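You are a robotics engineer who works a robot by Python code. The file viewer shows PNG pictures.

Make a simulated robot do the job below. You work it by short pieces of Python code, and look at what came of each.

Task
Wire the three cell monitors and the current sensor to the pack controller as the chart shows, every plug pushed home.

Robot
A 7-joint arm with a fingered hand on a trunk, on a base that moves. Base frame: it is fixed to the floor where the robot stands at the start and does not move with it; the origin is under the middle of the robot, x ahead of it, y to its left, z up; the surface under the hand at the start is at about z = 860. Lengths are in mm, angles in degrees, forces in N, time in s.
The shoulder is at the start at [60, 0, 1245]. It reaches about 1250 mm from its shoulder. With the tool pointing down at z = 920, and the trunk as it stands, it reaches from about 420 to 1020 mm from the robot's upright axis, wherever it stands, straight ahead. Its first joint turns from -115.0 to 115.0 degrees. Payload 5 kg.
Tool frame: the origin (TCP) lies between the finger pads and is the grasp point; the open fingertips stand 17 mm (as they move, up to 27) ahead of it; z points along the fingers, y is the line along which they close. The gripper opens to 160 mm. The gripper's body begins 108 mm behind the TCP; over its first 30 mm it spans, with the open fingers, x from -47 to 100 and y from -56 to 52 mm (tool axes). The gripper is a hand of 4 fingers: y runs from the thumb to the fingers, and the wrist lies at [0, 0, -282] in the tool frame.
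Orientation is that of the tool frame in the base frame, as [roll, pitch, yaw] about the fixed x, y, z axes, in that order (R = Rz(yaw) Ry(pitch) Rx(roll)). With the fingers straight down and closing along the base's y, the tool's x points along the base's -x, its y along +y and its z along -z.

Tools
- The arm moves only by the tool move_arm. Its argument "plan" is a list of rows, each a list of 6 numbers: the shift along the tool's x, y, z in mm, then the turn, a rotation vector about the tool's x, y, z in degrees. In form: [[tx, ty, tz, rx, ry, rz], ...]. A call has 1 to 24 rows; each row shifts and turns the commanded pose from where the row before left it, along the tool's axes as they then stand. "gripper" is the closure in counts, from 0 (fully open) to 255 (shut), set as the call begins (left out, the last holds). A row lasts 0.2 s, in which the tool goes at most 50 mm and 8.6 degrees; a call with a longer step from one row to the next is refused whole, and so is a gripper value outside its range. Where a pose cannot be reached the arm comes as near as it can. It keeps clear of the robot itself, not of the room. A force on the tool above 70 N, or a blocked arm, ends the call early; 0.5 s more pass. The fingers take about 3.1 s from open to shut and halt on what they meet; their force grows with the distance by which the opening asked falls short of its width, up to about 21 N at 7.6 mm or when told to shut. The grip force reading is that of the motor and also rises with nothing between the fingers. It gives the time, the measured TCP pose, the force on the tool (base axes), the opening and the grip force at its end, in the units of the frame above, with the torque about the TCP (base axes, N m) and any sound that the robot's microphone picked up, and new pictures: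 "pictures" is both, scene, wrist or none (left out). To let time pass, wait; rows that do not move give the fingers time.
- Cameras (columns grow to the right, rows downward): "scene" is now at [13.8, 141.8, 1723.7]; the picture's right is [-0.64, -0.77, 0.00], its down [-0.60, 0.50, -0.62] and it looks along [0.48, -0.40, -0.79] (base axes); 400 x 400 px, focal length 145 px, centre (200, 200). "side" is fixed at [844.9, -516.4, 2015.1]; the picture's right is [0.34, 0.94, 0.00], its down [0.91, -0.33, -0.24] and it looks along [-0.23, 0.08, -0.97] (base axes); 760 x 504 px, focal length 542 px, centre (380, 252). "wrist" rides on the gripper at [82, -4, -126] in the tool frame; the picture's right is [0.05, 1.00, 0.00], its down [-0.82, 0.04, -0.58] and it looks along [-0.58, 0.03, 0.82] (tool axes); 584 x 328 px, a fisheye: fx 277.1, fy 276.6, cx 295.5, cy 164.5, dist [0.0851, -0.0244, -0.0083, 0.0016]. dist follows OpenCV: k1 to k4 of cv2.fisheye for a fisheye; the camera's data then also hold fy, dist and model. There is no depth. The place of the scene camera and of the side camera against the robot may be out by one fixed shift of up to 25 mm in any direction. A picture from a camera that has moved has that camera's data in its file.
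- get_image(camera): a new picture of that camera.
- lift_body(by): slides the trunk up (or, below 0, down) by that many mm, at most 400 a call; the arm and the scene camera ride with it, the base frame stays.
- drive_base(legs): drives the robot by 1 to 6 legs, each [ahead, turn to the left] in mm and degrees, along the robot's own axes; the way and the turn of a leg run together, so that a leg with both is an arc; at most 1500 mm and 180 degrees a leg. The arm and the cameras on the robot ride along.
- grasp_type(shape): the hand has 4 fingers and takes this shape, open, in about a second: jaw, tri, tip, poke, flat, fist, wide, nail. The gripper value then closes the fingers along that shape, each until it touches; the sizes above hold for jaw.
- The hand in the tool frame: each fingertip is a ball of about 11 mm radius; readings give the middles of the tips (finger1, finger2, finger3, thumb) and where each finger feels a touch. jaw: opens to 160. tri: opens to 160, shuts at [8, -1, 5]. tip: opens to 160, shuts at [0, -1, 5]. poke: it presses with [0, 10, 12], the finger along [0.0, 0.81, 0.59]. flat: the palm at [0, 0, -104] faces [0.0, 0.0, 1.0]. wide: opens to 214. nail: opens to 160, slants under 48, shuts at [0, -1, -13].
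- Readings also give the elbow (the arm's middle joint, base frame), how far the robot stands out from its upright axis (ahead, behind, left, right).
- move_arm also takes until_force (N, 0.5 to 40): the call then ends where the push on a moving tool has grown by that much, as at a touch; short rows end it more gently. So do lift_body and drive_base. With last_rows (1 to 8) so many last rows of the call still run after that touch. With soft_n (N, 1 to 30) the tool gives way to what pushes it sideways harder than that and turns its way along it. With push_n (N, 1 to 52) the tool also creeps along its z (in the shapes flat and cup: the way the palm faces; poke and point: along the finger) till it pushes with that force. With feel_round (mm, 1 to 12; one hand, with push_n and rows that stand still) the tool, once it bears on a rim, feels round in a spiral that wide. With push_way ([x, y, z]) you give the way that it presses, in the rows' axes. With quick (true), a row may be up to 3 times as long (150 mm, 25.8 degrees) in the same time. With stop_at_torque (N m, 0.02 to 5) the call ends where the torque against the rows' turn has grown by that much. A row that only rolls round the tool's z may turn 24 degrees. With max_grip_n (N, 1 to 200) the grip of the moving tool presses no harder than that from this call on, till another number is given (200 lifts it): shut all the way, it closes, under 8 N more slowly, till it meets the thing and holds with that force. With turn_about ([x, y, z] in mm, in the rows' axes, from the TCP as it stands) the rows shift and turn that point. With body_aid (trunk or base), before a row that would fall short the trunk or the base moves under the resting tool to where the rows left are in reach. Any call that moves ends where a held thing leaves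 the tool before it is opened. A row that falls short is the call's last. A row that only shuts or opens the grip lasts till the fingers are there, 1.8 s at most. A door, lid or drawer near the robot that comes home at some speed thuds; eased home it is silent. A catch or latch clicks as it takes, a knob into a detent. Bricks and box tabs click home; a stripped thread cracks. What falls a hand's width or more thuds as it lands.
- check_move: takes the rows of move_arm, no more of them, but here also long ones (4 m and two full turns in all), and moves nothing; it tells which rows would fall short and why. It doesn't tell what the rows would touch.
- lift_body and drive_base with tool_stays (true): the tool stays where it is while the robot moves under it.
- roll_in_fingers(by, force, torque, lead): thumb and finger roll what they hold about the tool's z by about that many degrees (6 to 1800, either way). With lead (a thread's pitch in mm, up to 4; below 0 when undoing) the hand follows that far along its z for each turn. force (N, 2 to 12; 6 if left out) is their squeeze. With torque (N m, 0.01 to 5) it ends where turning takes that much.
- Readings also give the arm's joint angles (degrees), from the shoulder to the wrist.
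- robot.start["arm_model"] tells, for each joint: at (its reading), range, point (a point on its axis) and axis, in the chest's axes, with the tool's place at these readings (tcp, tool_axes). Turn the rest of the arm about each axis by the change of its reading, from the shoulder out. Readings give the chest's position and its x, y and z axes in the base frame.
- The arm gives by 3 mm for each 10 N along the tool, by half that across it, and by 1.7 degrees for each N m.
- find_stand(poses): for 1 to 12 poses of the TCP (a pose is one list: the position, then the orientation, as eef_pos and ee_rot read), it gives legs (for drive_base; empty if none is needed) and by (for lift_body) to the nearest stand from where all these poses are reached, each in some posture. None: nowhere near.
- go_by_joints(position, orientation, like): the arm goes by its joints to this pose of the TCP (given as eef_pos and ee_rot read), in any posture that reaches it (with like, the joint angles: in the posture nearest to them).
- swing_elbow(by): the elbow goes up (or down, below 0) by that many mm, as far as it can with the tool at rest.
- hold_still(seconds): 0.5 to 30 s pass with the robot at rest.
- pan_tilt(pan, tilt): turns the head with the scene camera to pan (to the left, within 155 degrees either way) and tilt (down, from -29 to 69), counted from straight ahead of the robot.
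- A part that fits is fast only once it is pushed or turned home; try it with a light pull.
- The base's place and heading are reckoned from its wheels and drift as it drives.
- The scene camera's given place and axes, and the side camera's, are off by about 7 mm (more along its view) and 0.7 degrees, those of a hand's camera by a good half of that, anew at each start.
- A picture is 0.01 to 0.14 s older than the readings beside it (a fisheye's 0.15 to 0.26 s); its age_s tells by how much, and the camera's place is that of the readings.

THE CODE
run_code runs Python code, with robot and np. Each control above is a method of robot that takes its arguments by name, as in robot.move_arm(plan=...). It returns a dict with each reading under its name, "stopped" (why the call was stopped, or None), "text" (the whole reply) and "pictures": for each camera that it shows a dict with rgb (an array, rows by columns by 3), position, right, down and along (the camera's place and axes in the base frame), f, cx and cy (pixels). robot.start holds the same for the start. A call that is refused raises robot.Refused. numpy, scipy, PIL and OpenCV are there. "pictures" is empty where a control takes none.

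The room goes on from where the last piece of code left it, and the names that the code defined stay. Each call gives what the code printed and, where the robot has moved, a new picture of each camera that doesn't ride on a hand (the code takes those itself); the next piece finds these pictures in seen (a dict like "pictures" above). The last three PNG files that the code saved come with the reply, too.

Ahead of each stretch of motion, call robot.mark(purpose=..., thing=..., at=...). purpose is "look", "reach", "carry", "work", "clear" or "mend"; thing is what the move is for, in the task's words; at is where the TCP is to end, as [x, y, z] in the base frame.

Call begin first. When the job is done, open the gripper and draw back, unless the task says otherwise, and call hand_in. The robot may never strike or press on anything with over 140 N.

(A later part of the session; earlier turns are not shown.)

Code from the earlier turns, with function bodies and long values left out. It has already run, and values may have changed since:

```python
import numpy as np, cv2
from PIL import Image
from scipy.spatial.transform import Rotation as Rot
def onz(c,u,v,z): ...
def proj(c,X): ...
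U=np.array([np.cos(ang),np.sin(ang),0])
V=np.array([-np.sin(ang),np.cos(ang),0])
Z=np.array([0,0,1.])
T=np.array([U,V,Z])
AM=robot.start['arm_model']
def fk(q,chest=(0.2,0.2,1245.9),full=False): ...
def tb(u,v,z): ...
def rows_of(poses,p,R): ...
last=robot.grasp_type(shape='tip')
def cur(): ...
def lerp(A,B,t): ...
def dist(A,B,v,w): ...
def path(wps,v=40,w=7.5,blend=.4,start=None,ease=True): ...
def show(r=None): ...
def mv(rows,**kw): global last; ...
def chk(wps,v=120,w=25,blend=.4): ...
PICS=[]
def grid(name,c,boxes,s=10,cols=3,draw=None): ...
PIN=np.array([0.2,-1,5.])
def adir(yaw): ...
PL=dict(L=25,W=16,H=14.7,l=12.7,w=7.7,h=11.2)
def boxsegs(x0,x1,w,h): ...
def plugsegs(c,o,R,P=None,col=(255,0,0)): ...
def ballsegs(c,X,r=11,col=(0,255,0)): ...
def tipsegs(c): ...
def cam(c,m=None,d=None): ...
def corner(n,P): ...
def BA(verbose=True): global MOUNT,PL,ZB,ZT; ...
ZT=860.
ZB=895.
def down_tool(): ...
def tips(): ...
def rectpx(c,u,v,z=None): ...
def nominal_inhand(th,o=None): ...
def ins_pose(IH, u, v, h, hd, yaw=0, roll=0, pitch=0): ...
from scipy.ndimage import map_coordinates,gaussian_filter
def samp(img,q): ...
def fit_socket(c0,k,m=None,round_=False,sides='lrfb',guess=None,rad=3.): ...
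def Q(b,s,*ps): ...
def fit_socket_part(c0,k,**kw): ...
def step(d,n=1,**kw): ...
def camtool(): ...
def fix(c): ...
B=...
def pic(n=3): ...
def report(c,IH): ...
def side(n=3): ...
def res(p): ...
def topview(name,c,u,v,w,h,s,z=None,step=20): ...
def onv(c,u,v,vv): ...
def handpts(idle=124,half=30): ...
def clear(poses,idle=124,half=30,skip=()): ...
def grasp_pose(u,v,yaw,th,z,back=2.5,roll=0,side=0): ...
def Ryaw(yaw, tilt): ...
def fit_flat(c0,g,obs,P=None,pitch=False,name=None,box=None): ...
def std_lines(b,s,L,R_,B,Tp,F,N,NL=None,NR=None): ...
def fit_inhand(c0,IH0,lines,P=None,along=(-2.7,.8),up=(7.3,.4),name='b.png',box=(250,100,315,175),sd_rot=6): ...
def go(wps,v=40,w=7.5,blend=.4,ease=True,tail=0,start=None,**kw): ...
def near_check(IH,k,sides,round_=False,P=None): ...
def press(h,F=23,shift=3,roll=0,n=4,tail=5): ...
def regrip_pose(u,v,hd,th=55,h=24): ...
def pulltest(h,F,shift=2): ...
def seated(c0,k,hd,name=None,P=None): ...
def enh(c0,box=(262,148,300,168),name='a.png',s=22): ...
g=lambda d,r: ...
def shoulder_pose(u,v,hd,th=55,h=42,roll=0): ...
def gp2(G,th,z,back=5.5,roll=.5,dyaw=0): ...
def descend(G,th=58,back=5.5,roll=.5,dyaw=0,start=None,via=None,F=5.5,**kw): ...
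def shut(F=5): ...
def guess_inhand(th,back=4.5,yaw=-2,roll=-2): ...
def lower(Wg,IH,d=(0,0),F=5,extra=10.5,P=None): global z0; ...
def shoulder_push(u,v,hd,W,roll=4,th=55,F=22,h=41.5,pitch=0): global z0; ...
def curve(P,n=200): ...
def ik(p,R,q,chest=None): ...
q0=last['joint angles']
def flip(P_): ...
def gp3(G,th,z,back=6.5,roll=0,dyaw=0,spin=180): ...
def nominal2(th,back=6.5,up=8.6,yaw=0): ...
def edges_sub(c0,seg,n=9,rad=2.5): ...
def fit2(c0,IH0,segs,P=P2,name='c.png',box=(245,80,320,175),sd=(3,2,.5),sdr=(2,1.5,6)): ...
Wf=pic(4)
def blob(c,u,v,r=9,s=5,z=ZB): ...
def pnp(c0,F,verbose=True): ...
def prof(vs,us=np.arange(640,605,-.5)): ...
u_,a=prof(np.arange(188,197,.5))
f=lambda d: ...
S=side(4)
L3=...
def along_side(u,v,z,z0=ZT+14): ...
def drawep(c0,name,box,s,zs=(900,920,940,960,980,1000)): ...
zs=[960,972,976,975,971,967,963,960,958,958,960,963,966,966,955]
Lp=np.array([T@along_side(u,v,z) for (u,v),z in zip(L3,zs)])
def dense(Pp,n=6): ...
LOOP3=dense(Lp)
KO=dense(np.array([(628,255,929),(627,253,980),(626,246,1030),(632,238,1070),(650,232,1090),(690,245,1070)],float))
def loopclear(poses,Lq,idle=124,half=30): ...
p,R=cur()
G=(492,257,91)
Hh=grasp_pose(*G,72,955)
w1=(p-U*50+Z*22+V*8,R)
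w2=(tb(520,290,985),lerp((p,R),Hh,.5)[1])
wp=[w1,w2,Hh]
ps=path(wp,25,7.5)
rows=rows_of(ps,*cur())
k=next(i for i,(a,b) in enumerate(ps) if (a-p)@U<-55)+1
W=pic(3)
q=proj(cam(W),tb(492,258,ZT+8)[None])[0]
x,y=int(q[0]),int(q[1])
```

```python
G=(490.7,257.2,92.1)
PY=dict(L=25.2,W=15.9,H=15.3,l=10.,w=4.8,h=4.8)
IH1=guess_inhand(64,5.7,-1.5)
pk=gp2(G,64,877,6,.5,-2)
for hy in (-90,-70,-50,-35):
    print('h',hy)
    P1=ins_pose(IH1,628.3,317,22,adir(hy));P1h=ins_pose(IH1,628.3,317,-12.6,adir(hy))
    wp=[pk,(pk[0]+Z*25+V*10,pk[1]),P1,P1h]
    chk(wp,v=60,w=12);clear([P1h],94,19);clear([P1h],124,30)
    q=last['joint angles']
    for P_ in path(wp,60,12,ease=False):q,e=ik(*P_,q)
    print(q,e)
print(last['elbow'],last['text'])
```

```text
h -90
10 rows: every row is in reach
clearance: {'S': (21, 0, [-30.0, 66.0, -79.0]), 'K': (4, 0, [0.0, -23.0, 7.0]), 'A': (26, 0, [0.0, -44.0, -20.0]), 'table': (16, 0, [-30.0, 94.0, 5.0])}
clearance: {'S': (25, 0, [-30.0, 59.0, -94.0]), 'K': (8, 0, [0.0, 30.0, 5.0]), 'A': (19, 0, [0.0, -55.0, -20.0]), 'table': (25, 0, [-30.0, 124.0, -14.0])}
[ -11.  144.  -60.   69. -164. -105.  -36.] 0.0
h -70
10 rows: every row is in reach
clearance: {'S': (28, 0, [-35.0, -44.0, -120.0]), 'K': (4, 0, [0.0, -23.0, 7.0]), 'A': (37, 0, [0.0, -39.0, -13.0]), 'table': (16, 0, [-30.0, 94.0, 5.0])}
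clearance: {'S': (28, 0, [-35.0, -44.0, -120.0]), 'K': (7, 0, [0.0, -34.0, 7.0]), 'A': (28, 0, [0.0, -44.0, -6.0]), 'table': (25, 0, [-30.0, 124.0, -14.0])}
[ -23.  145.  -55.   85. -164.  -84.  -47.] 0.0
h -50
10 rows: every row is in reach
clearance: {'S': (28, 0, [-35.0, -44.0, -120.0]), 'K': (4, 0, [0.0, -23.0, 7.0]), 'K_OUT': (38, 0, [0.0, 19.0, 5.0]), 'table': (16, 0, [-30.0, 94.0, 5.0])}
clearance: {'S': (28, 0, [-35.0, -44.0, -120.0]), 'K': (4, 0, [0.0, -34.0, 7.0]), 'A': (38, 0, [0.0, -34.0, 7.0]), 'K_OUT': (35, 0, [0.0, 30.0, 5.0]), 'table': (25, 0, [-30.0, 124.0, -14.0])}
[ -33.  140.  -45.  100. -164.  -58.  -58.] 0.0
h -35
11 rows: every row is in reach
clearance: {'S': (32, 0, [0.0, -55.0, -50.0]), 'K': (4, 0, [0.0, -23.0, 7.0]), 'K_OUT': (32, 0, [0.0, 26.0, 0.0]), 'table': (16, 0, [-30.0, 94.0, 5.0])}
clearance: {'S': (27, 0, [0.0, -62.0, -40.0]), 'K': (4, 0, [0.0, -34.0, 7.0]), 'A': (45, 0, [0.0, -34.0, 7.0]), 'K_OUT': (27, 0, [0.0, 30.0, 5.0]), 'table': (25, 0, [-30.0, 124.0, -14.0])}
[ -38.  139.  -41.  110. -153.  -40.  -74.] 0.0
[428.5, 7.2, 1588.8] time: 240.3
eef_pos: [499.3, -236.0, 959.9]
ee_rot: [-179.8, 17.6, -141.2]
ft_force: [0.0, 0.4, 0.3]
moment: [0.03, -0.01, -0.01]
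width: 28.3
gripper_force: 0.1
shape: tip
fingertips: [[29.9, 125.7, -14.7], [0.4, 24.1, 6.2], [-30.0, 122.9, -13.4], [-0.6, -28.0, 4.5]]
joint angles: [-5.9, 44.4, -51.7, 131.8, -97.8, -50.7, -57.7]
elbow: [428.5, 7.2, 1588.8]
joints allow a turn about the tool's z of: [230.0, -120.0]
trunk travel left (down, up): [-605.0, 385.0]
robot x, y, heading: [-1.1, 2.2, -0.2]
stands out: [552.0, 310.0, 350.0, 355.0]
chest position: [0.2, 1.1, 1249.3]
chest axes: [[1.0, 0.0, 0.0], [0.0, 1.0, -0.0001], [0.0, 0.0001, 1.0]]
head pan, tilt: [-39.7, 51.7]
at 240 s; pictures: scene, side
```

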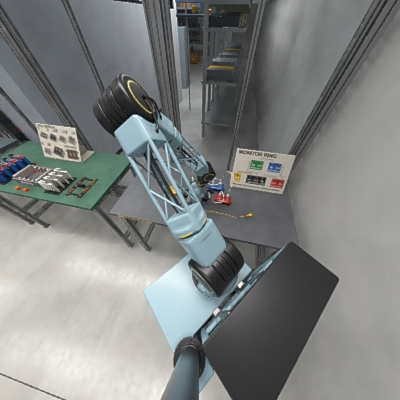

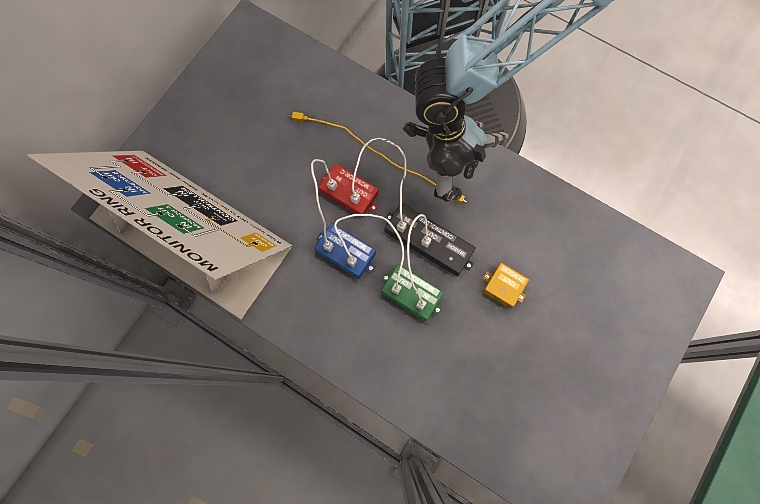

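```python
for hy in (-60,-45,-35):
    P1=ins_pose(IH1,628.3,317,22,adir(hy));P1h=ins_pose(IH1,628.3,317,-12.6,adir(hy))
    wp=[pk,(pk[0]+Z*25+V*10,pk[1]),P1,P1h]
    r=robot.check_move(plan=rows_of(path(wp,40,8,ease=False),*cur()));print(hy,r['text'][:600],{k:v for k,v in r.items() if k not in('text','pictures')}.keys())
    for idl,iz in((94,5),(124,-14)):print([(T@(P1h[0]+P1h[1]@np.array([x,idl,iz]))).round() for x in(-30,30)])
    from scipy.optimize import least_squares
    for q3 in(-70,-50,-30,-10):
        ch=np.array(last['chest position'])
        def res(x):
            a,B=fk(x,ch);return np.concatenate([a-P1h[0],np.degrees(Rot.from_matrix(B.T@P1h[1]).as_rotvec())*4,[(x[2]-q3)]])
        s=least_squares(res,[-20,80,q3,110,-170,-50,-50]);print('  ',s.x.round(),np.linalg.norm(s.fun).round(1))
```

```text
-60 every row is in reach
fingertips at the last pose, as now bent (base frame): [[526.0, -242.0, 950.0], [614.0, -289.0, 911.0], [537.0, -220.0, 895.0], [661.0, -308.0, 911.0]] dict_keys(['stopped', 'every row is in reach', 'fingertips at the last pose, as now bent (base frame)'])
[array([533., 290., 888.]), array([547., 267., 942.])]
[array([499., 291., 897.]), array([513., 269., 951.])]
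   [ -27.  161.  -70.   92. -143.  -89.  -63.] 0.0
   [ -29.  143.  -50.   92. -164.  -72.  -52.] 0.0
   [ -23.  123.  -30.   92. -196.  -60.  -30.] 0.0
   [ -13.  108.  -10.   92. -229.  -60.   -5.] 0.0
-45 every row is in reach
fingertips at the last pose, as now bent (base frame): [[513.0, -272.0, 950.0], [611.0, -295.0, 911.0], [518.0, -248.0, 895.0], [661.0, -302.0, 911.0]] dict_keys(['stopped', 'every row is in reach', 'fingertips at the last pose, as now bent (base frame)'])
[array([544., 266., 888.]), array([563., 248., 942.])]
[array([510., 259., 897.]), array([529., 240., 951.])]
   [ -34.  169.  -70.  103. -131.  -81.  -77.] 0.0
   [ -36.  148.  -50.  103. -151.  -59.  -68.] 0.0
   [ -30.  124.  -30.  103. -193.  -42.  -38.] 0.0
   [ -18.  106.  -10.  103. -243.  -45.    2.] 0.0
-35 every row is in reach
fingertips at the last pose, as now bent (base frame): [[509.0, -294.0, 950.0], [609.0, -299.0, 911.0], [510.0, -269.0, 895.0], [660.0, -297.0, 911.0]] dict_keys(['stopped', 'every row is in reach', 'fingertips at the last pose, as now bent (base frame)'])
[array([554., 252., 888.]), array([576., 238., 942.])]
[array([522., 239., 897.]), array([544., 224., 951.])]
   [ -38.  175.  -70.  110. -120.  -79.  -86.] 0.0
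   [ -41.  152.  -50.  110. -137.  -54.  -83.] 0.0
   [ -33.  125.  -30.  110. -187.  -29.  -47.] 0.0
   [ -20.  105.  -10.  110. -261.  -36.   16.] 0.0
at 240 s; pictures: scene, side
```

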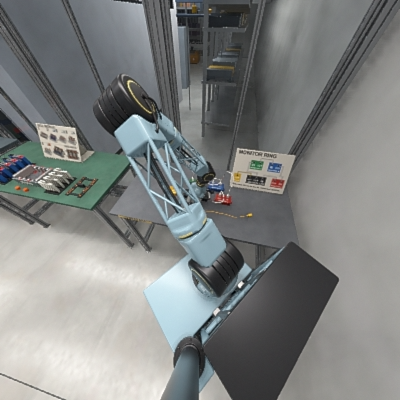

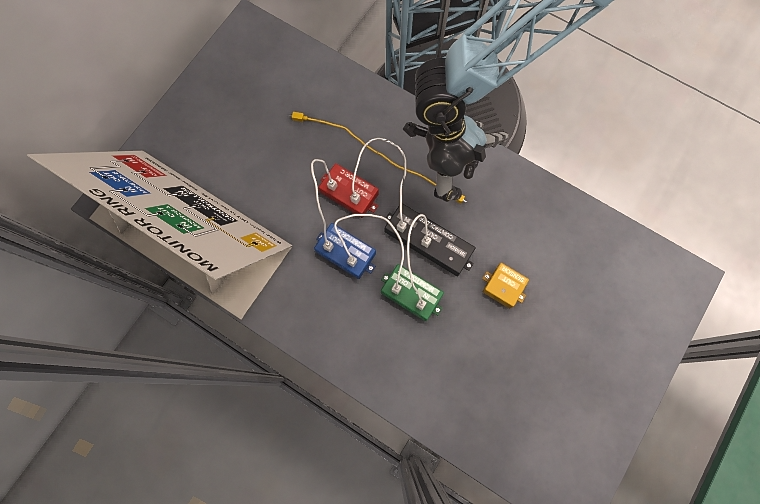

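```python
print(AM.keys())
q0=np.array([j['at'] for j in AM['joints']],float);print(q0)
ch=np.array(last['chest position']);a,B=fk(last['joint angles'],ch);print((a-cur()[0]).round(1),np.degrees(Rot.from_matrix(B.T@cur()[1]).magnitude()).round(1))
for hy in (-90,-65,-45):
    P1=ins_pose(IH1,628.3,317,22,adir(hy));P1h=ins_pose(IH1,628.3,317,-12.6,adir(hy))
    wp=[pk,(pk[0]+Z*25+V*10,pk[1]),P1,P1h];print('h',hy)
    q=last['joint angles']
    for i,P_ in enumerate(path(wp,40,8,ease=False)):
        q,e=ik(*P_,q)
        if i%3==2:print('   ',q,e,(T@fk(q,ch,True)[2][3]).round())
    print('   ',q,e,(T@fk(q,ch,True)[2][3]).round())
```

```text
dict_keys(['at', 'range', 'point', 'axis', 'slides', 'tcp', 'tool_axes'])
Traceback (most recent call last):
  File "code120", line 2, in <module>
    q0=np.array([j['at'] for j in AM['joints']],float);print(q0)
                                  ~~^^^^^^^^^^
KeyError: 'joints'
at 240 s; pictures: none, as the robot has not moved
```

```python
q0=np.array(AM['at'],float);print(q0)
ch=np.array(last['chest position']);a,B=fk(last['joint angles'],ch);print((a-cur()[0]).round(1),np.degrees(Rot.from_matrix(B.T@cur()[1]).magnitude()).round(1))
for hy in (-90,-65,-45):
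    P1=ins_pose(IH1,628.3,317,22,adir(hy));P1h=ins_pose(IH1,628.3,317,-12.6,adir(hy))
    wp=[pk,(pk[0]+Z*25+V*10,pk[1]),P1,P1h];print('h',hy)
    q=last['joint angles']
    for i,P_ in enumerate(path(wp,40,8,ease=False)):
        q,e=ik(*P_,q)
        if i%3==2:print('   ',q,e,(T@fk(q,ch,True)[2][3]).round())
    print('   ',q,e,(T@fk(q,ch,True)[2][3]).round())
```

```text
[  43.58   21.17   20.    113.76   -9.81   46.66 -108.06]
[1.2 0.1 1.1] 0.2
h -90
    [ -3.  51. -47. 130. -89. -52. -62.] 0.0 [ 292.  365. 1541.]
    [ -21.   61.  -60.  118. -113.  -50.  -27.] 0.0 [ 198.  466. 1473.]
    [ -28.   76.  -69.  102. -132.  -63.   -3.] 0.0 [ 156.  523. 1355.]
    [ -26.   90.  -74.   83. -146.  -80.   10.] 0.0 [ 176.  529. 1238.]
    [ -23.   98.  -75.   71. -151.  -88.   16.] 0.0 [ 199.  515. 1169.]
h -65
    [ -2.  51. -47. 131. -87. -52. -67.] 0.0 [ 297.  361. 1541.]
    [ -20.   57.  -57.  123. -106.  -43.  -42.] 0.0 [ 200.  449. 1502.]
    [ -32.   72.  -67.  113. -124.  -47.  -21.] 0.0 [ 121.  522. 1388.]
    [ -37.   87.  -74.  101. -138.  -56.   -8.] 0.0 [  81.  547. 1264.]
    [ -38.  100.  -77.   90. -147.  -62.   -0.] 0.0 [  73.  539. 1153.]
    [ -38.  100.  -77.   90. -147.  -62.   -0.] 0.0 [  73.  539. 1153.]
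h -45
    [ -3.  51. -47. 131. -86. -51. -69.] 0.0 [ 292.  365. 1541.]
    [ -20.   55.  -56.  126. -100.  -38.  -53.] 0.0 [ 197.  441. 1516.]
    [ -35.   69.  -66.  119. -116.  -36.  -36.] 0.0 [  96.  519. 1412.]
    [ -43.   86.  -73.  112. -128.  -39.  -25.] 0.0 [  29.  549. 1272.]
    [ -47.  103.  -76.  105. -136.  -41.  -17.] 0.0 [  -3.  533. 1127.]
    [ -47.  103.  -76.  105. -136.  -41.  -17.] 0.0 [  -3.  533. 1127.]
at 240 s; pictures: none, as the robot has not moved
```

```python
print('green table corner',(T@onz(seen['scene'] if 'scene' in seen else robot.start['pictures']['scene'],107,208,860)).round())
robot.mark(purpose='reach',thing='yellow sensor lead, near plug',at=[float(x) for x in pk[0]])
W1=descend(G,th=64,dyaw=-2,back=6,start=W['tcp'])
topview('c.png',cam(W1),492,258,100,80,8,z=ZT+14.7,step=10)
p,R=W1['tcp'];print('pinch',(T@(p+R@PIN)).round(1))
```

```text
green table corner [339. 895. 860.]
t 241.7 uvz [489.1 250.9 879.9] rpy [-179.5, 26.2, -142.3] F(uvz) [-0.4 -0.1  0.6] M [-0.01  0.02 -0.03] w 28.3 gf 0.0 q [5, 54, -42, 132, -82, -58, -75] stop: None
   > joints allow a turn about the tool's z of: [250.0, -100.0]
t 242.5 uvz [489.9 251.2 880. ] rpy [-179.4, 26.3, -142.2] F(uvz) [-0.6  1.1  6.2] M [-0.01 -0.04  0.01] w 28.7 gf 0.1 q [5, 54, -42, 132, -81, -58, -75] stop: None
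   > mean force: [0.28, 0.07, 3.27]
   > touch: [-, [6.5, 23.2, 18.5], -, [8.3, -30.9, 18.7]]
   > joints allow a turn about the tool's z of: [250.0, -100.0]
tips tool [[29.9, 125.7, -14.7], [0.4, 24.1, 6.2], [-30.0, 122.9, -13.4], [-0.6, -28.0, 4.5]] heights [19.1, 14.4, 44.5, 16.9]
touch [None, [6.5, 23.2, 18.5], None, [8.3, -30.9, 18.7]]
pinch [490.9 252.8 875.3]
at 243 s; pictures: scene, side, a.png, c.png
```

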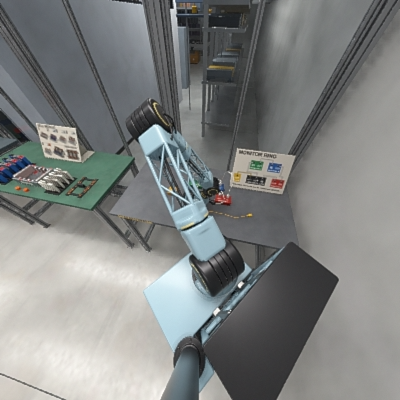

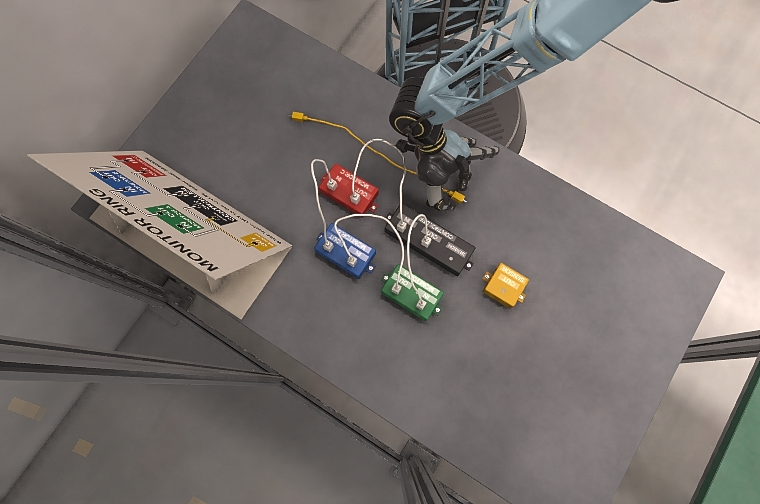

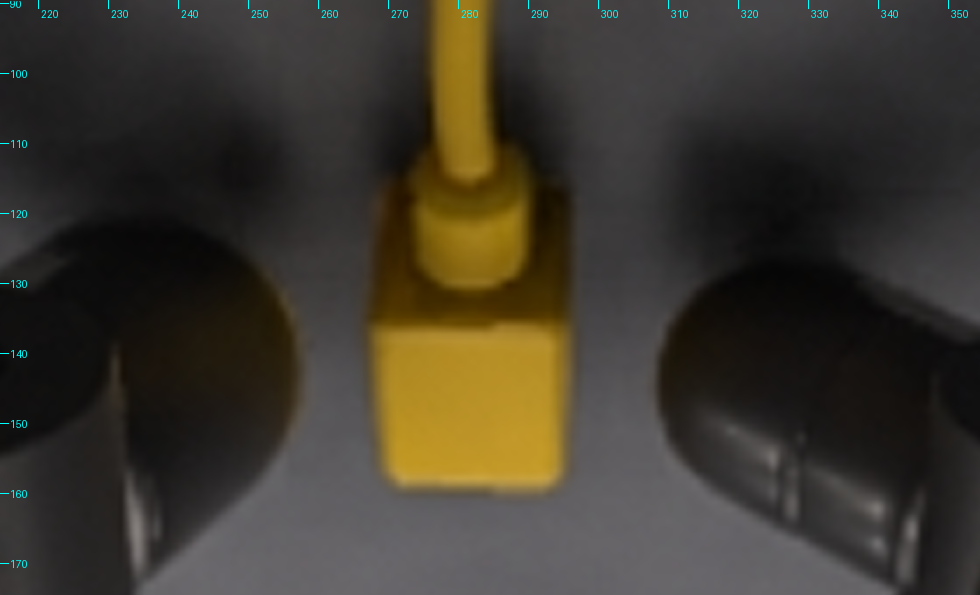

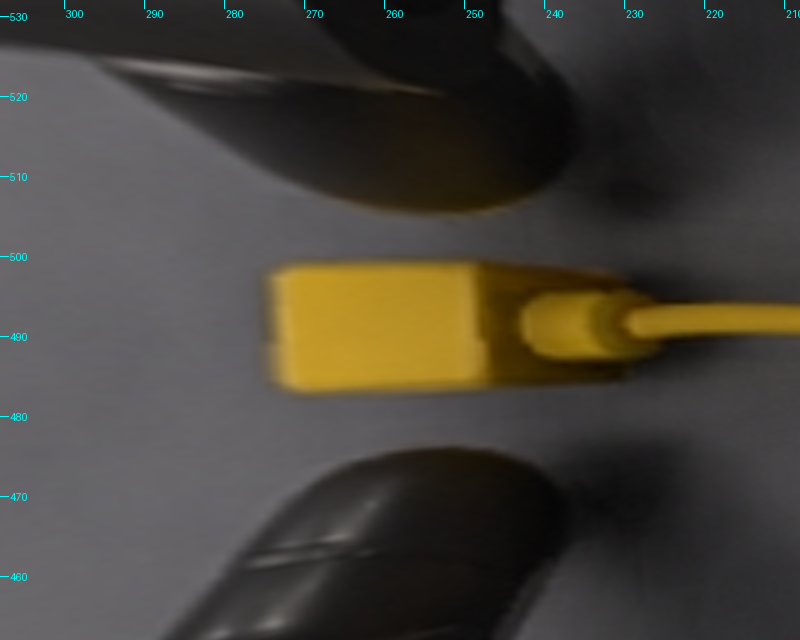

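```python
shut();tips()
p,R=cur()
robot.mark(purpose='carry',thing='yellow plug for controller SENSOR',at=[float(x) for x in p+Z*20+V*12])
go([(p+Z*10+V*2,R),(p+Z*20+V*12,R)],v=10);tips()
W3=pic(3);grid('b.png',W3,[(245,100,320,175)],s=12)
```

```text
t 243.2 uvz [490.6 249.4 879.6] rpy [-179.2, 26.2, -142.2] F(uvz) [1.7 0.4 6.7] M [ 0.02 -0.23 -0.03] w 18.2 gf 0.1 q [5, 54, -42, 132, -81, -58, -75] stop: None
   > touch: [-, -, -, [7.8, -27.2, 19.7]]
   > joints allow a turn about the tool's z of: [250.0, -100.0]
tips tool [[29.9, 125.7, -14.7], [-0.1, 18.1, 5.5], [-29.6, 122.3, -11.7], [-0.2, -23.3, 4.4]] heights [18.4, 14.9, 42.0, 16.4]
touch [None, None, None, [7.8, -27.2, 19.7]]
t 244.6 uvz [489.9 262.5 897.6] rpy [-179.7, 26.1, -142.3] F(uvz) [ 0.4 -0.   0.1] M [ 0.01  0.   -0.01] w 13.0 gf 9.6 q [3, 52, -43, 132, -83, -56, -72] stop: None
   > touch: [-, [0.5, 7.0, 6.8], -, [0.2, -10.4, 3.8]]
   > joints allow a turn about the tool's z of: [240.0, -100.0]
tips tool [[29.7, 102.6, 0.6], [0.1, 13.4, 6.0], [-29.5, 101.1, 2.1], [1.3, -19.7, 3.9]] heights [23.9, 32.5, 48.6, 34.0]
touch [None, [0.5, 7.0, 6.8], None, [0.2, -10.4, 3.8]]
at 245 s; pictures: scene, side, b.png
```

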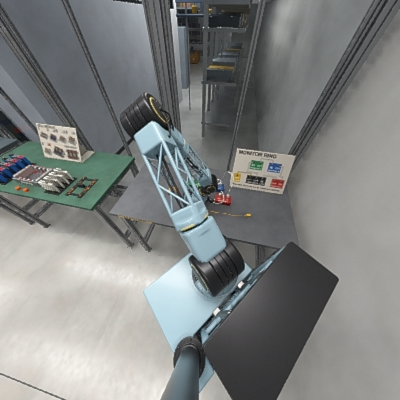

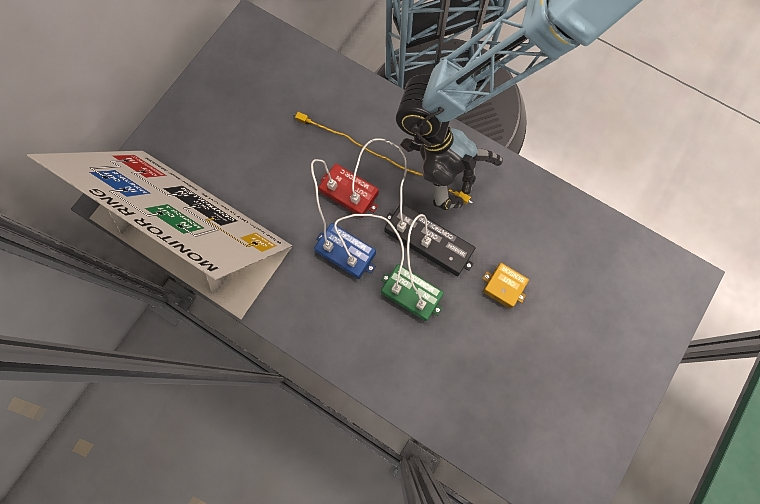

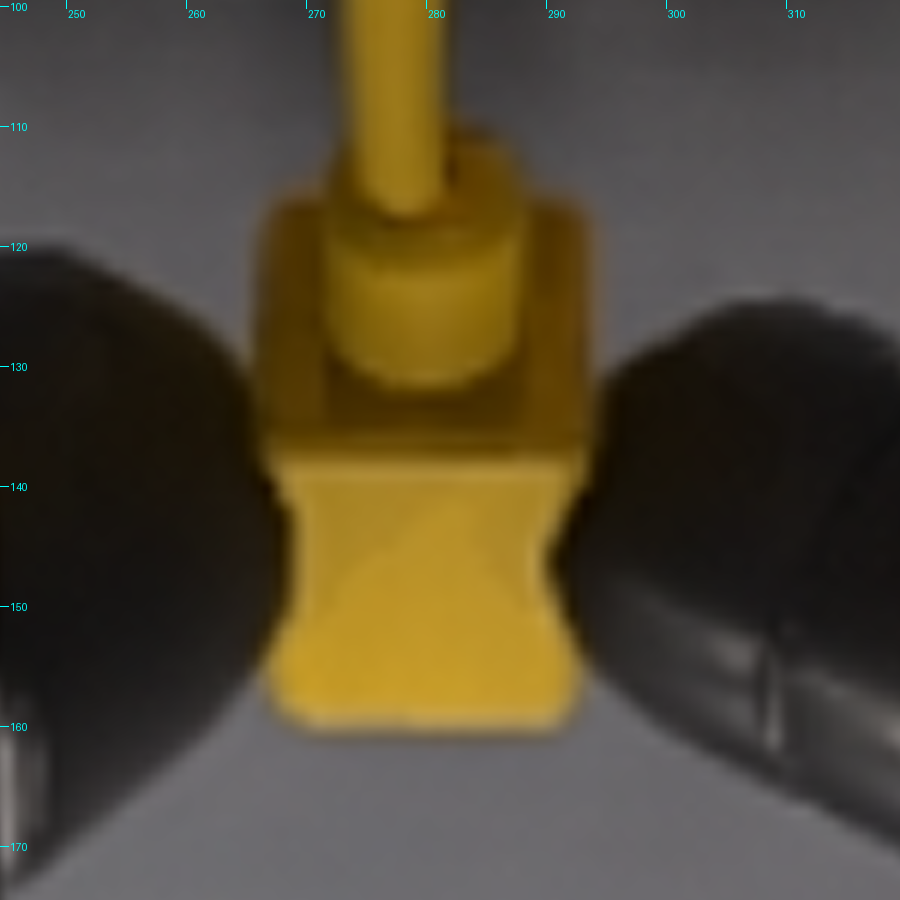

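```python
IH=guess_inhand(64,5.7,-1.5);HD=adir(-72)
p,R=cur()
Hv=ins_pose(IH,628.3+6*(HD@U),317+6*(HD@V),18,HD)
wp=[(p+Z*35+V*25+U*15,lerp((p,R),Hv,.18)[1]),(tb(585,318,955),lerp((p,R),Hv,.7)[1]),Hv]
ps=path(wp,30,7.5);chk(wp);clear(ps,95,19);print(len(ps),loopclear(ps,LOOP3,95,19),loopclear(ps,KO,95,19))
print([round((T@(a+B@(IH[0]+IH[1][:,0]*23)))[2]-ZB) for a,B in ps])
robot.mark(purpose='carry',thing='yellow plug for controller SENSOR',at=[float(x) for x in Hv[0]])
go(wp,v=30,w=7.5,tail=1);tips();print(last['elbow'])
Wf=pic(4);grid('b.png',Wf,[(245,100,320,200)],s=10)
Image.fromarray(Wf['rgb']).resize((1168,656),Image.LANCZOS).save('a.png')
S=side(4);topview('c.png',S,570,170,640,360,2,z=ZT+14,step=20)
```

```text
4 rows: every row is in reach
clearance: {'K': (32, 5, [0.0, -23.0, 7.0]), 'K_OUT': (43, 13, [0.0, 19.0, 5.0]), 'table': (16, 0, [30.0, 95.0, 5.0])}
14 (23, 0, [82.0, 0.0, -126.0]) (49, 13, [0.0, 19.0, 5.0])
[-2, 9, 15, 18, 20, 21, 23, 24, 25, 26, 25, 23, 21, 20]
t 248.1 uvz [623.8 321.9 947. ] rpy [177.1, -63.9, -124.2] F(uvz) [-0.7  0.3  0. ] M [-0.   -0.02  0.01] w 12.7 gf 9.4 q [-34, 96, -76, 87, -152, -69, 4] stop: None
   > touch: [-, [0.2, 5.4, 5.9], -, [-0.4, -9.9, 3.5]]
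   > joints allow a turn about the tool's z of: [60.0, -180.0]
tips tool [[30.2, 94.1, 5.0], [0.1, 13.4, 6.0], [-30.0, 94.2, 4.4], [1.3, -19.7, 3.9]] heights [114.4, 85.2, 60.6, 86.4]
touch [None, [0.2, 5.4, 5.9], None, [-0.4, -9.9, 3.5]]
[497.7, 241.4, 1187.4]
at 248 s; pictures: scene, side, b.png, a.png, c.png
```

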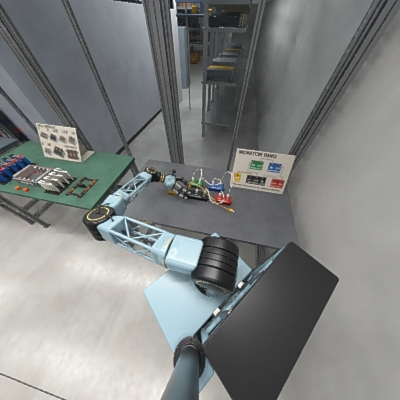

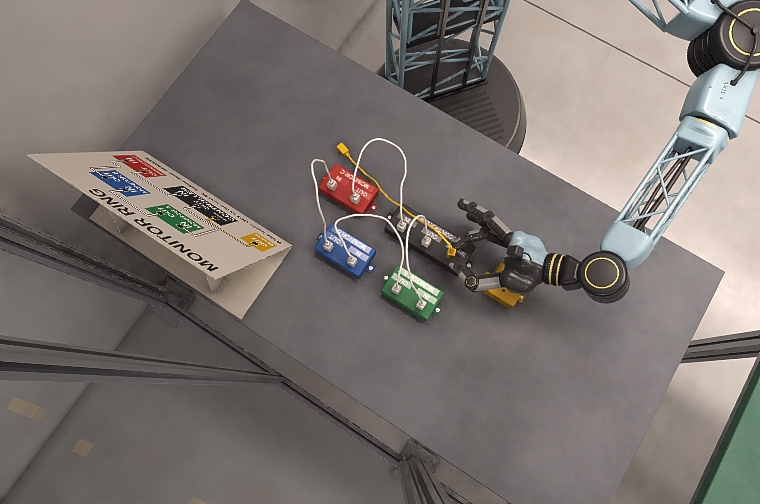

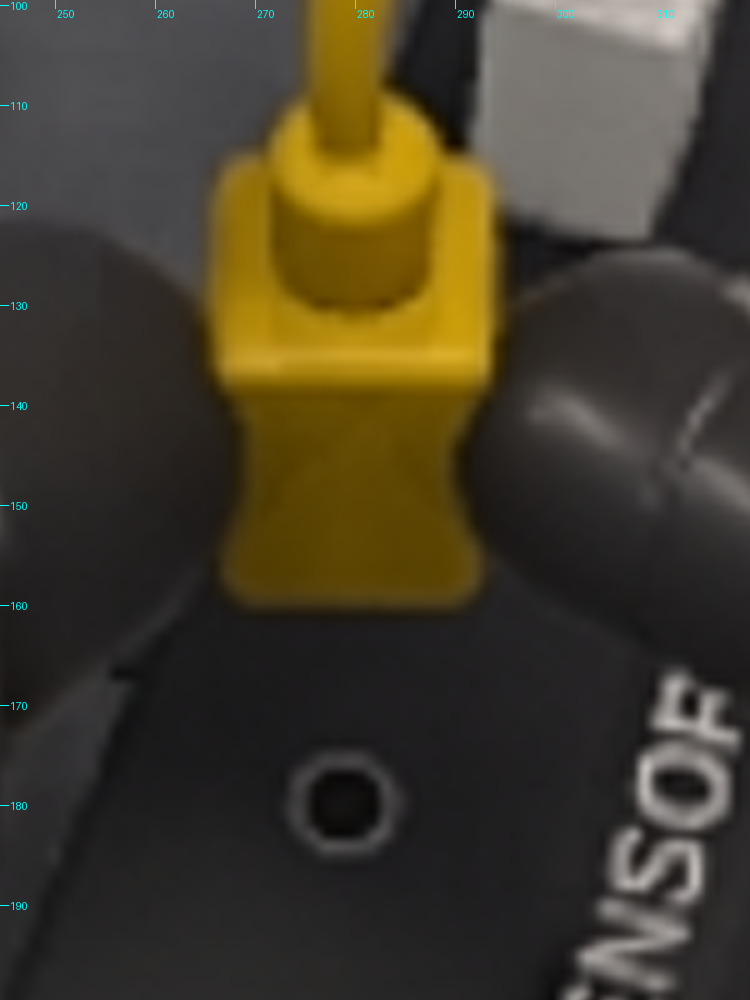

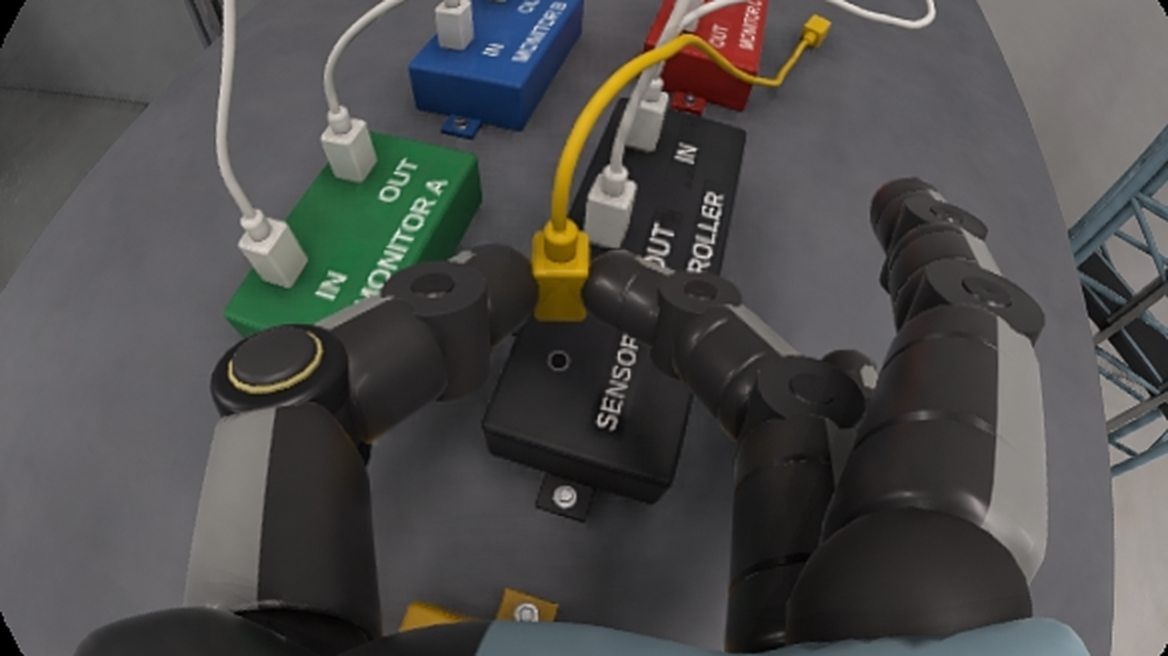

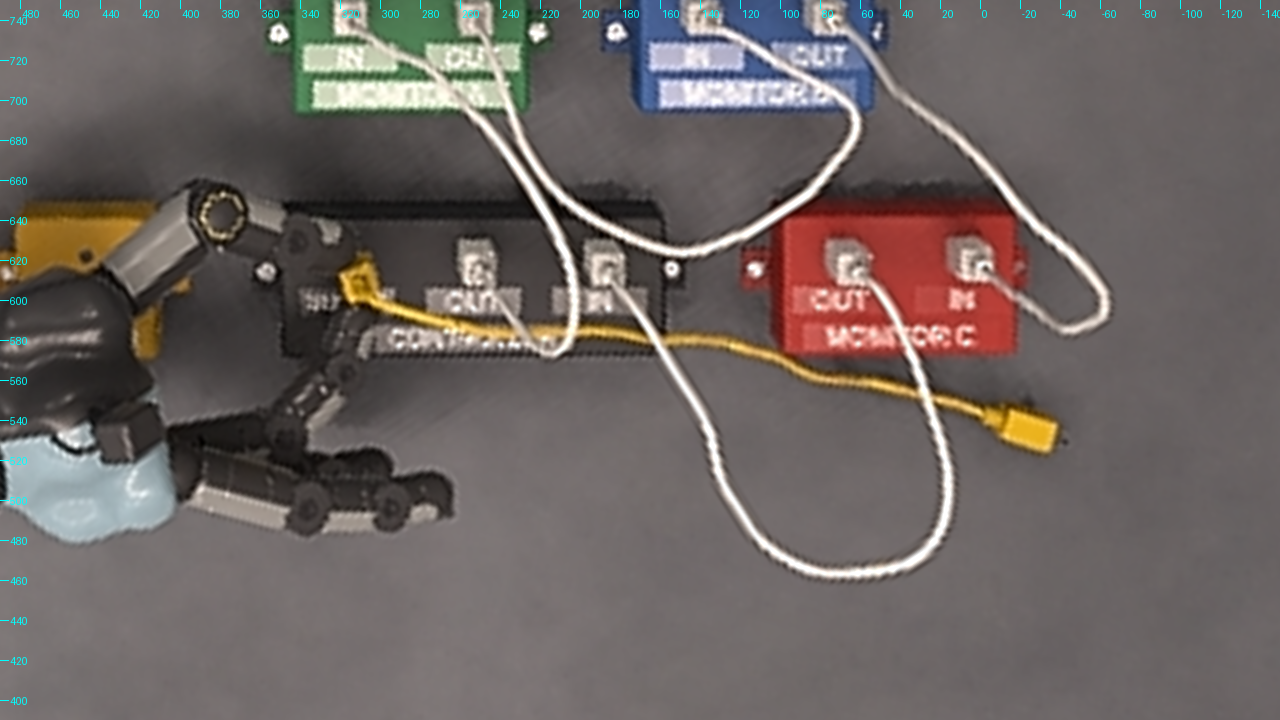

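```python
PYd=dict(PL);PYd.update(l=10.,w=4.8,h=4.8)
ls=std_lines((245,100),10,[(213,220),(210,330)],[(495,210),(494,330)],[(240,155),(462,155)],[(260,385),(450,385)],[(260,607),(440,607)],None)
ls+=[('rrt','frt',Q((245,100),10,(222,572))),('rlt','flt',Q((245,100),10,(484,568)))]
IH=fit_inhand(Wf,guess_inhand(64,5.7,-1.5),ls,P=PYd,along=(-6,.8),up=(7,.6),name='c.png')
s=fit_socket(Wf,'K_S',round_=True,rad=5.);s_=fit_socket(Wf,'K_S',round_=True,m='size',guess=tuple(s))
report(Wf,IH)
c=cam(Wf);grid('a.png',Wf,[(215,40,345,135)],s=8,draw=seated(Wf,'K_OUT',-V)+seated(Wf,'K_IN',-V))
# same fit on the picture taken with the plug flat on the table, as a check
ls1=std_lines((215,90),7,[(378,230),(372,310)],[(572,220),(571,310)],[(400,178),(555,184)],[(400,322),(540,325)],[(410,487),(540,490)],None)
IHt=fit_inhand(W1,guess_inhand(64,5.7,-1.5),ls1,P=PYd,along=(-6,.8),up=(7,.6),name=None)
p,R=W1['tcp'];print('on table: centre',(T@(p+R@IHt[0])).round(1),'axis',(T@R@IHt[1][:,0]).round(3))
```

```text
turn [-0.4 -0.6  1.7] res [ 0.2  0.9  0.1 -1.2  0.7  1.2 -1.  -0.8 -0.7 -0.6  0.  -0.1] theta 64.5 nose tip [-22.9  -2.6  23.4] pinch in plug frame [-5.8 -0.1  6.8]
K_S [627.26 317.14] score 22.1
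K_S [627.25 317.16   3.51   3.48] score 22.4
nose tip [628.6 311.9 913.2] height over top 19.6 axis lean (u,v) deg [-1.6  0.1] yaw -18.0
turn [ 0.9 -2.2  0.8] res [ 0.7  0.6 -0.3 -1.  -1.3 -1.6  1.2  1.7  0.9  1.2] theta 66.2 nose tip [-23.7  -1.9  24.3] pinch in plug frame [-6.8 -1.1  8.1]
on table: centre [491.6 260.2 867.6] axis [0.011 0.999 0.043]
at 248 s; pictures: c.png, a.png
```

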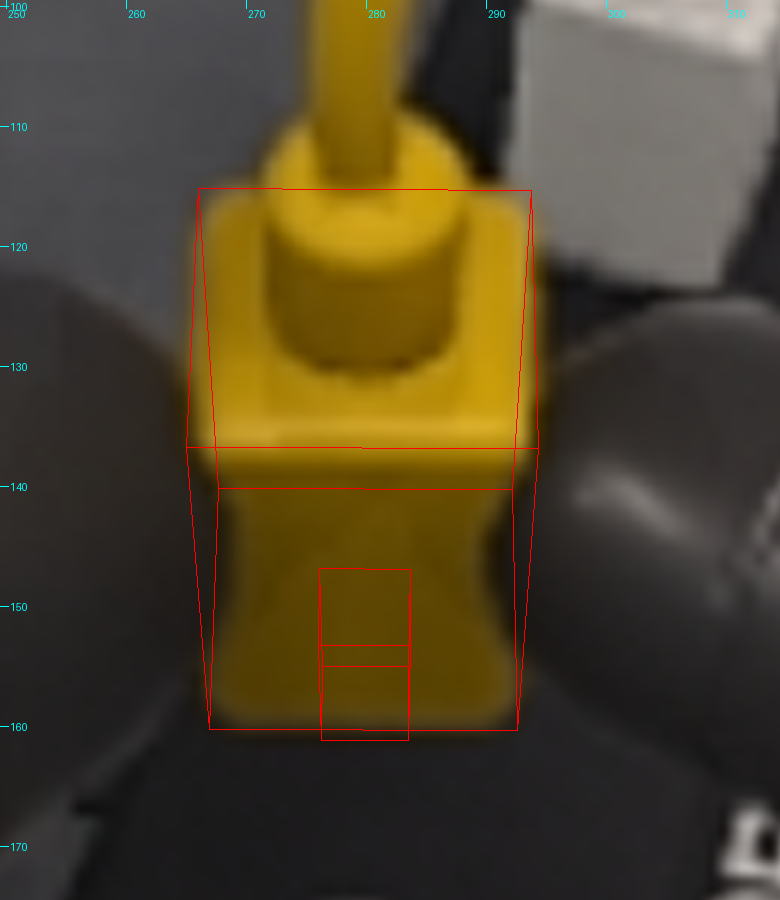

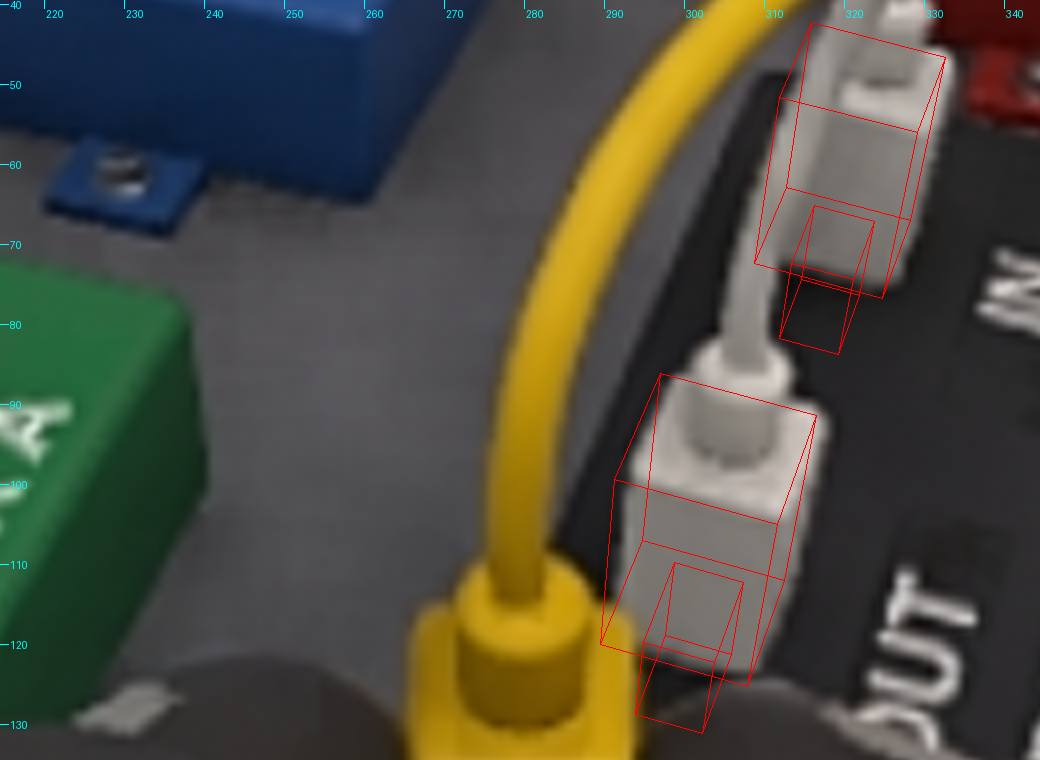

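```python
e=ins_pose(IH,s[0],s[1]-.3,1.4,HD,roll=-.5)
robot.mark(purpose='carry',thing='yellow plug for controller SENSOR',at=[float(x) for x in e[0]])
go([e],v=10,w=3,tail=2,start=Wf['tcp'])
Wg=pic(4);p,R=Wg['tcp'];c=cam(Wg)
tip=T@(p+R@(IH[0]+IH[1][:,0]*(PL['L']/2+10)));print('pin tip',tip.round(2),'h',round(tip[2]-ZB,1))
def fit_arc(c0,guess,hd,r=3.5,span=70,rad=2.5):
    from scipy.optimize import minimize
    from scipy.ndimage import spline_filter
    c=cam(c0);g=c['rgb'].astype(float)[...,2];G_=spline_filter(gaussian_filter(g,.5)-gaussian_filter(g,2))
    a0=np.degrees(np.arctan2(-hd@V,-hd@U));t=np.radians(a0+np.linspace(-span,span,25))
    def sc(u,v):
        X=(u+r*np.cos(t))[:,None]*U+(v+r*np.sin(t))[:,None]*V+Z*ZB
        return map_coordinates(G_,proj(c,X)[:,::-1].T,order=3,prefilter=False).mean()
    b=max((sc(guess[0]+a,guess[1]+d),guess[0]+a,guess[1]+d) for a in np.arange(-rad,rad,.3) for d in np.arange(-rad,rad,.3))
    s=minimize(lambda x:-sc(*x),b[1:],method='Nelder-Mead',options=dict(initial_simplex=np.array(b[1:])+np.vstack([np.zeros(2),np.eye(2)*.3])));print('arc',s.x.round(2),round(-s.fun,1));return s.x
s2=fit_arc(Wg,s,HD);print('arc on hover picture:');fit_arc(Wf,s,HD)
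t=np.linspace(0,2*np.pi,30)
circ=lambda u,v,z,r:proj(c,np.array([tb(u+r*np.cos(a),v+r*np.sin(a),z) for a in t]))
grid('a.png',Wg,[(255,140,305,180)],s=18,draw=[(circ(*s2,ZB,3.5),(0,255,0)),(circ(tip[0],tip[1],ZB,2.4),(255,0,0))])
enh(Wg,(262,152,298,174),'b.png',s=24)
```

```text
t 249.4 uvz [621.6 326.8 928.1] rpy [-178.7, -64.5, -128.0] F(uvz) [-0.3 -0.7  0.4] M [0.01 0.02 0.02] w 12.7 gf 10.0 q [-35, 102, -80, 86, -145, -71, 3] stop: None
   > mean force: [-0.31, 0.18, -0.24]
   > touch: [-, [-0.1, 5.8, 5.9], -, [-0.3, -9.3, 4.2]]
   > joints allow a turn about the tool's z of: [30.0, -180.0]
pin tip [627.81 316.37 897.59] h 4.0
arc [627.67 316.85] 13.8
arc on hover picture:
arc [627.21 317.2 ] 24.1
at 250 s; pictures: scene, side, a.png, b.png
```

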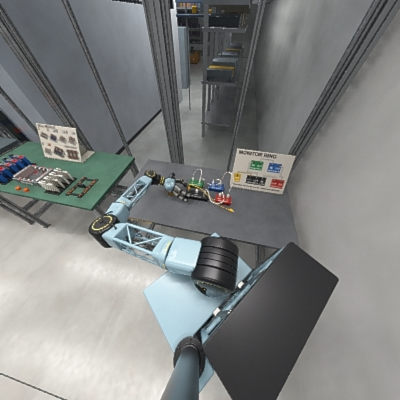

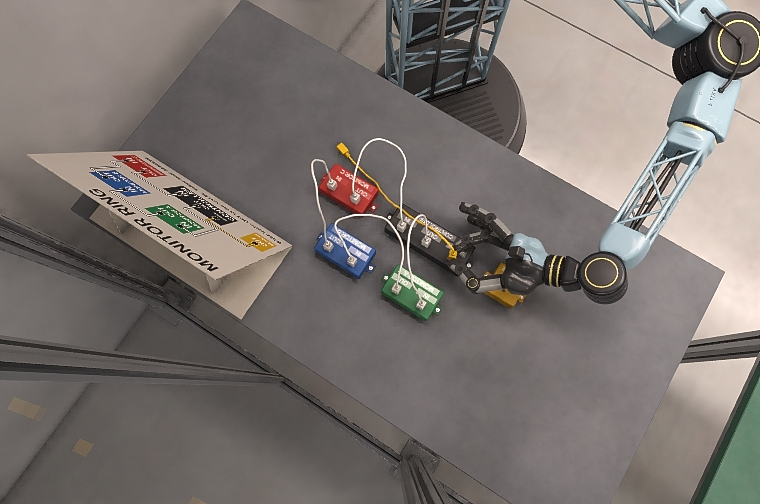

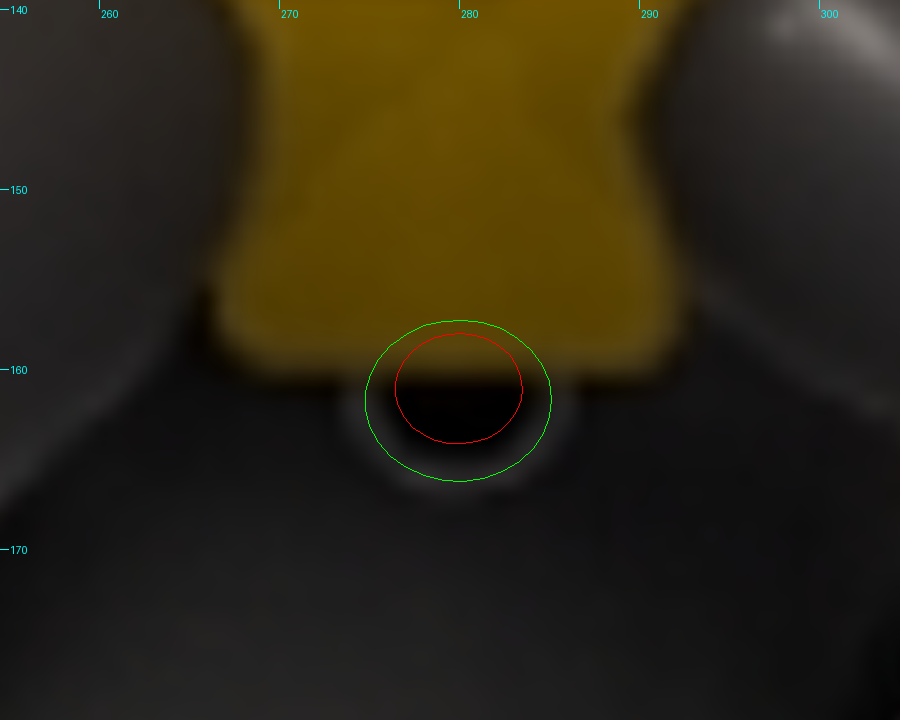

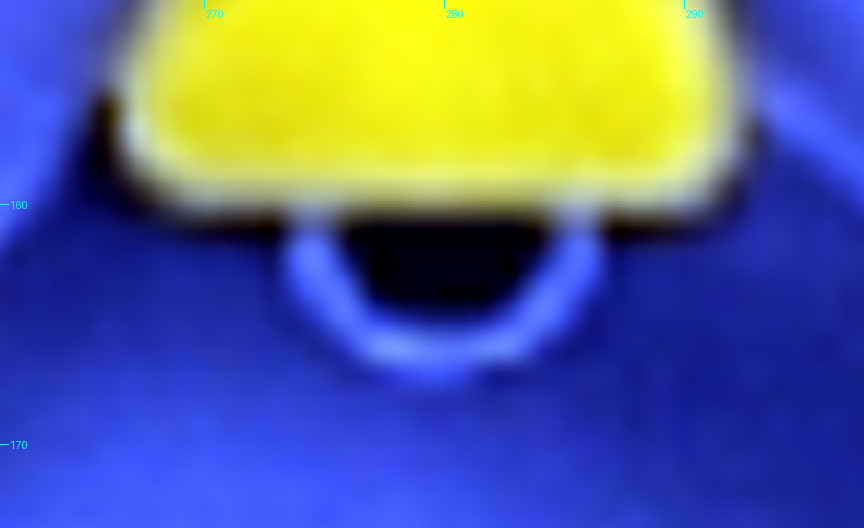

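```python
robot.mark(purpose='work',thing='yellow plug into controller SENSOR',at=[float(x) for x in cur()[0]-Z*14])
W=lower(Wg,IH,(-.3,.2),extra=9.5,P=PYd)
```

```text
t 251.7 uvz [622.3 327.6 920.1] rpy [-178.7, -64.5, -128.0] F(uvz) [-0.6 -0.7 -0.4] M [-0.02  0.03  0.01] w 12.9 gf 20.6 q [-35, 102, -80, 86, -145, -71, 4] stop: stopped in row 8: the force on the tool changed by as much as was asked; the commanded pose now lies on the row's line, as far along as the tool got
   > touch: [-, [0.2, 6.0, 5.2], -, [0.4, -9.4, 3.9]]
   > joints allow a turn about the tool's z of: [20.0, -190.0]
   > stopped in row 8: the force on the tool changed by as much as was asked; the commanded pose now lies on the row's line, as far along as the tool got
depth 4.2
tips tool [[30.3, 95.7, 4.4], [0.3, 13.4, 6.0], [-30.1, 94.7, 4.1], [0.3, -18.8, 2.6]] heights [85.0, 58.1, 30.6, 59.8]
touch [None, [0.2, 6.0, 5.2], None, [0.4, -9.4, 3.9]]
at 252 s; pictures: scene, side, b.png
```

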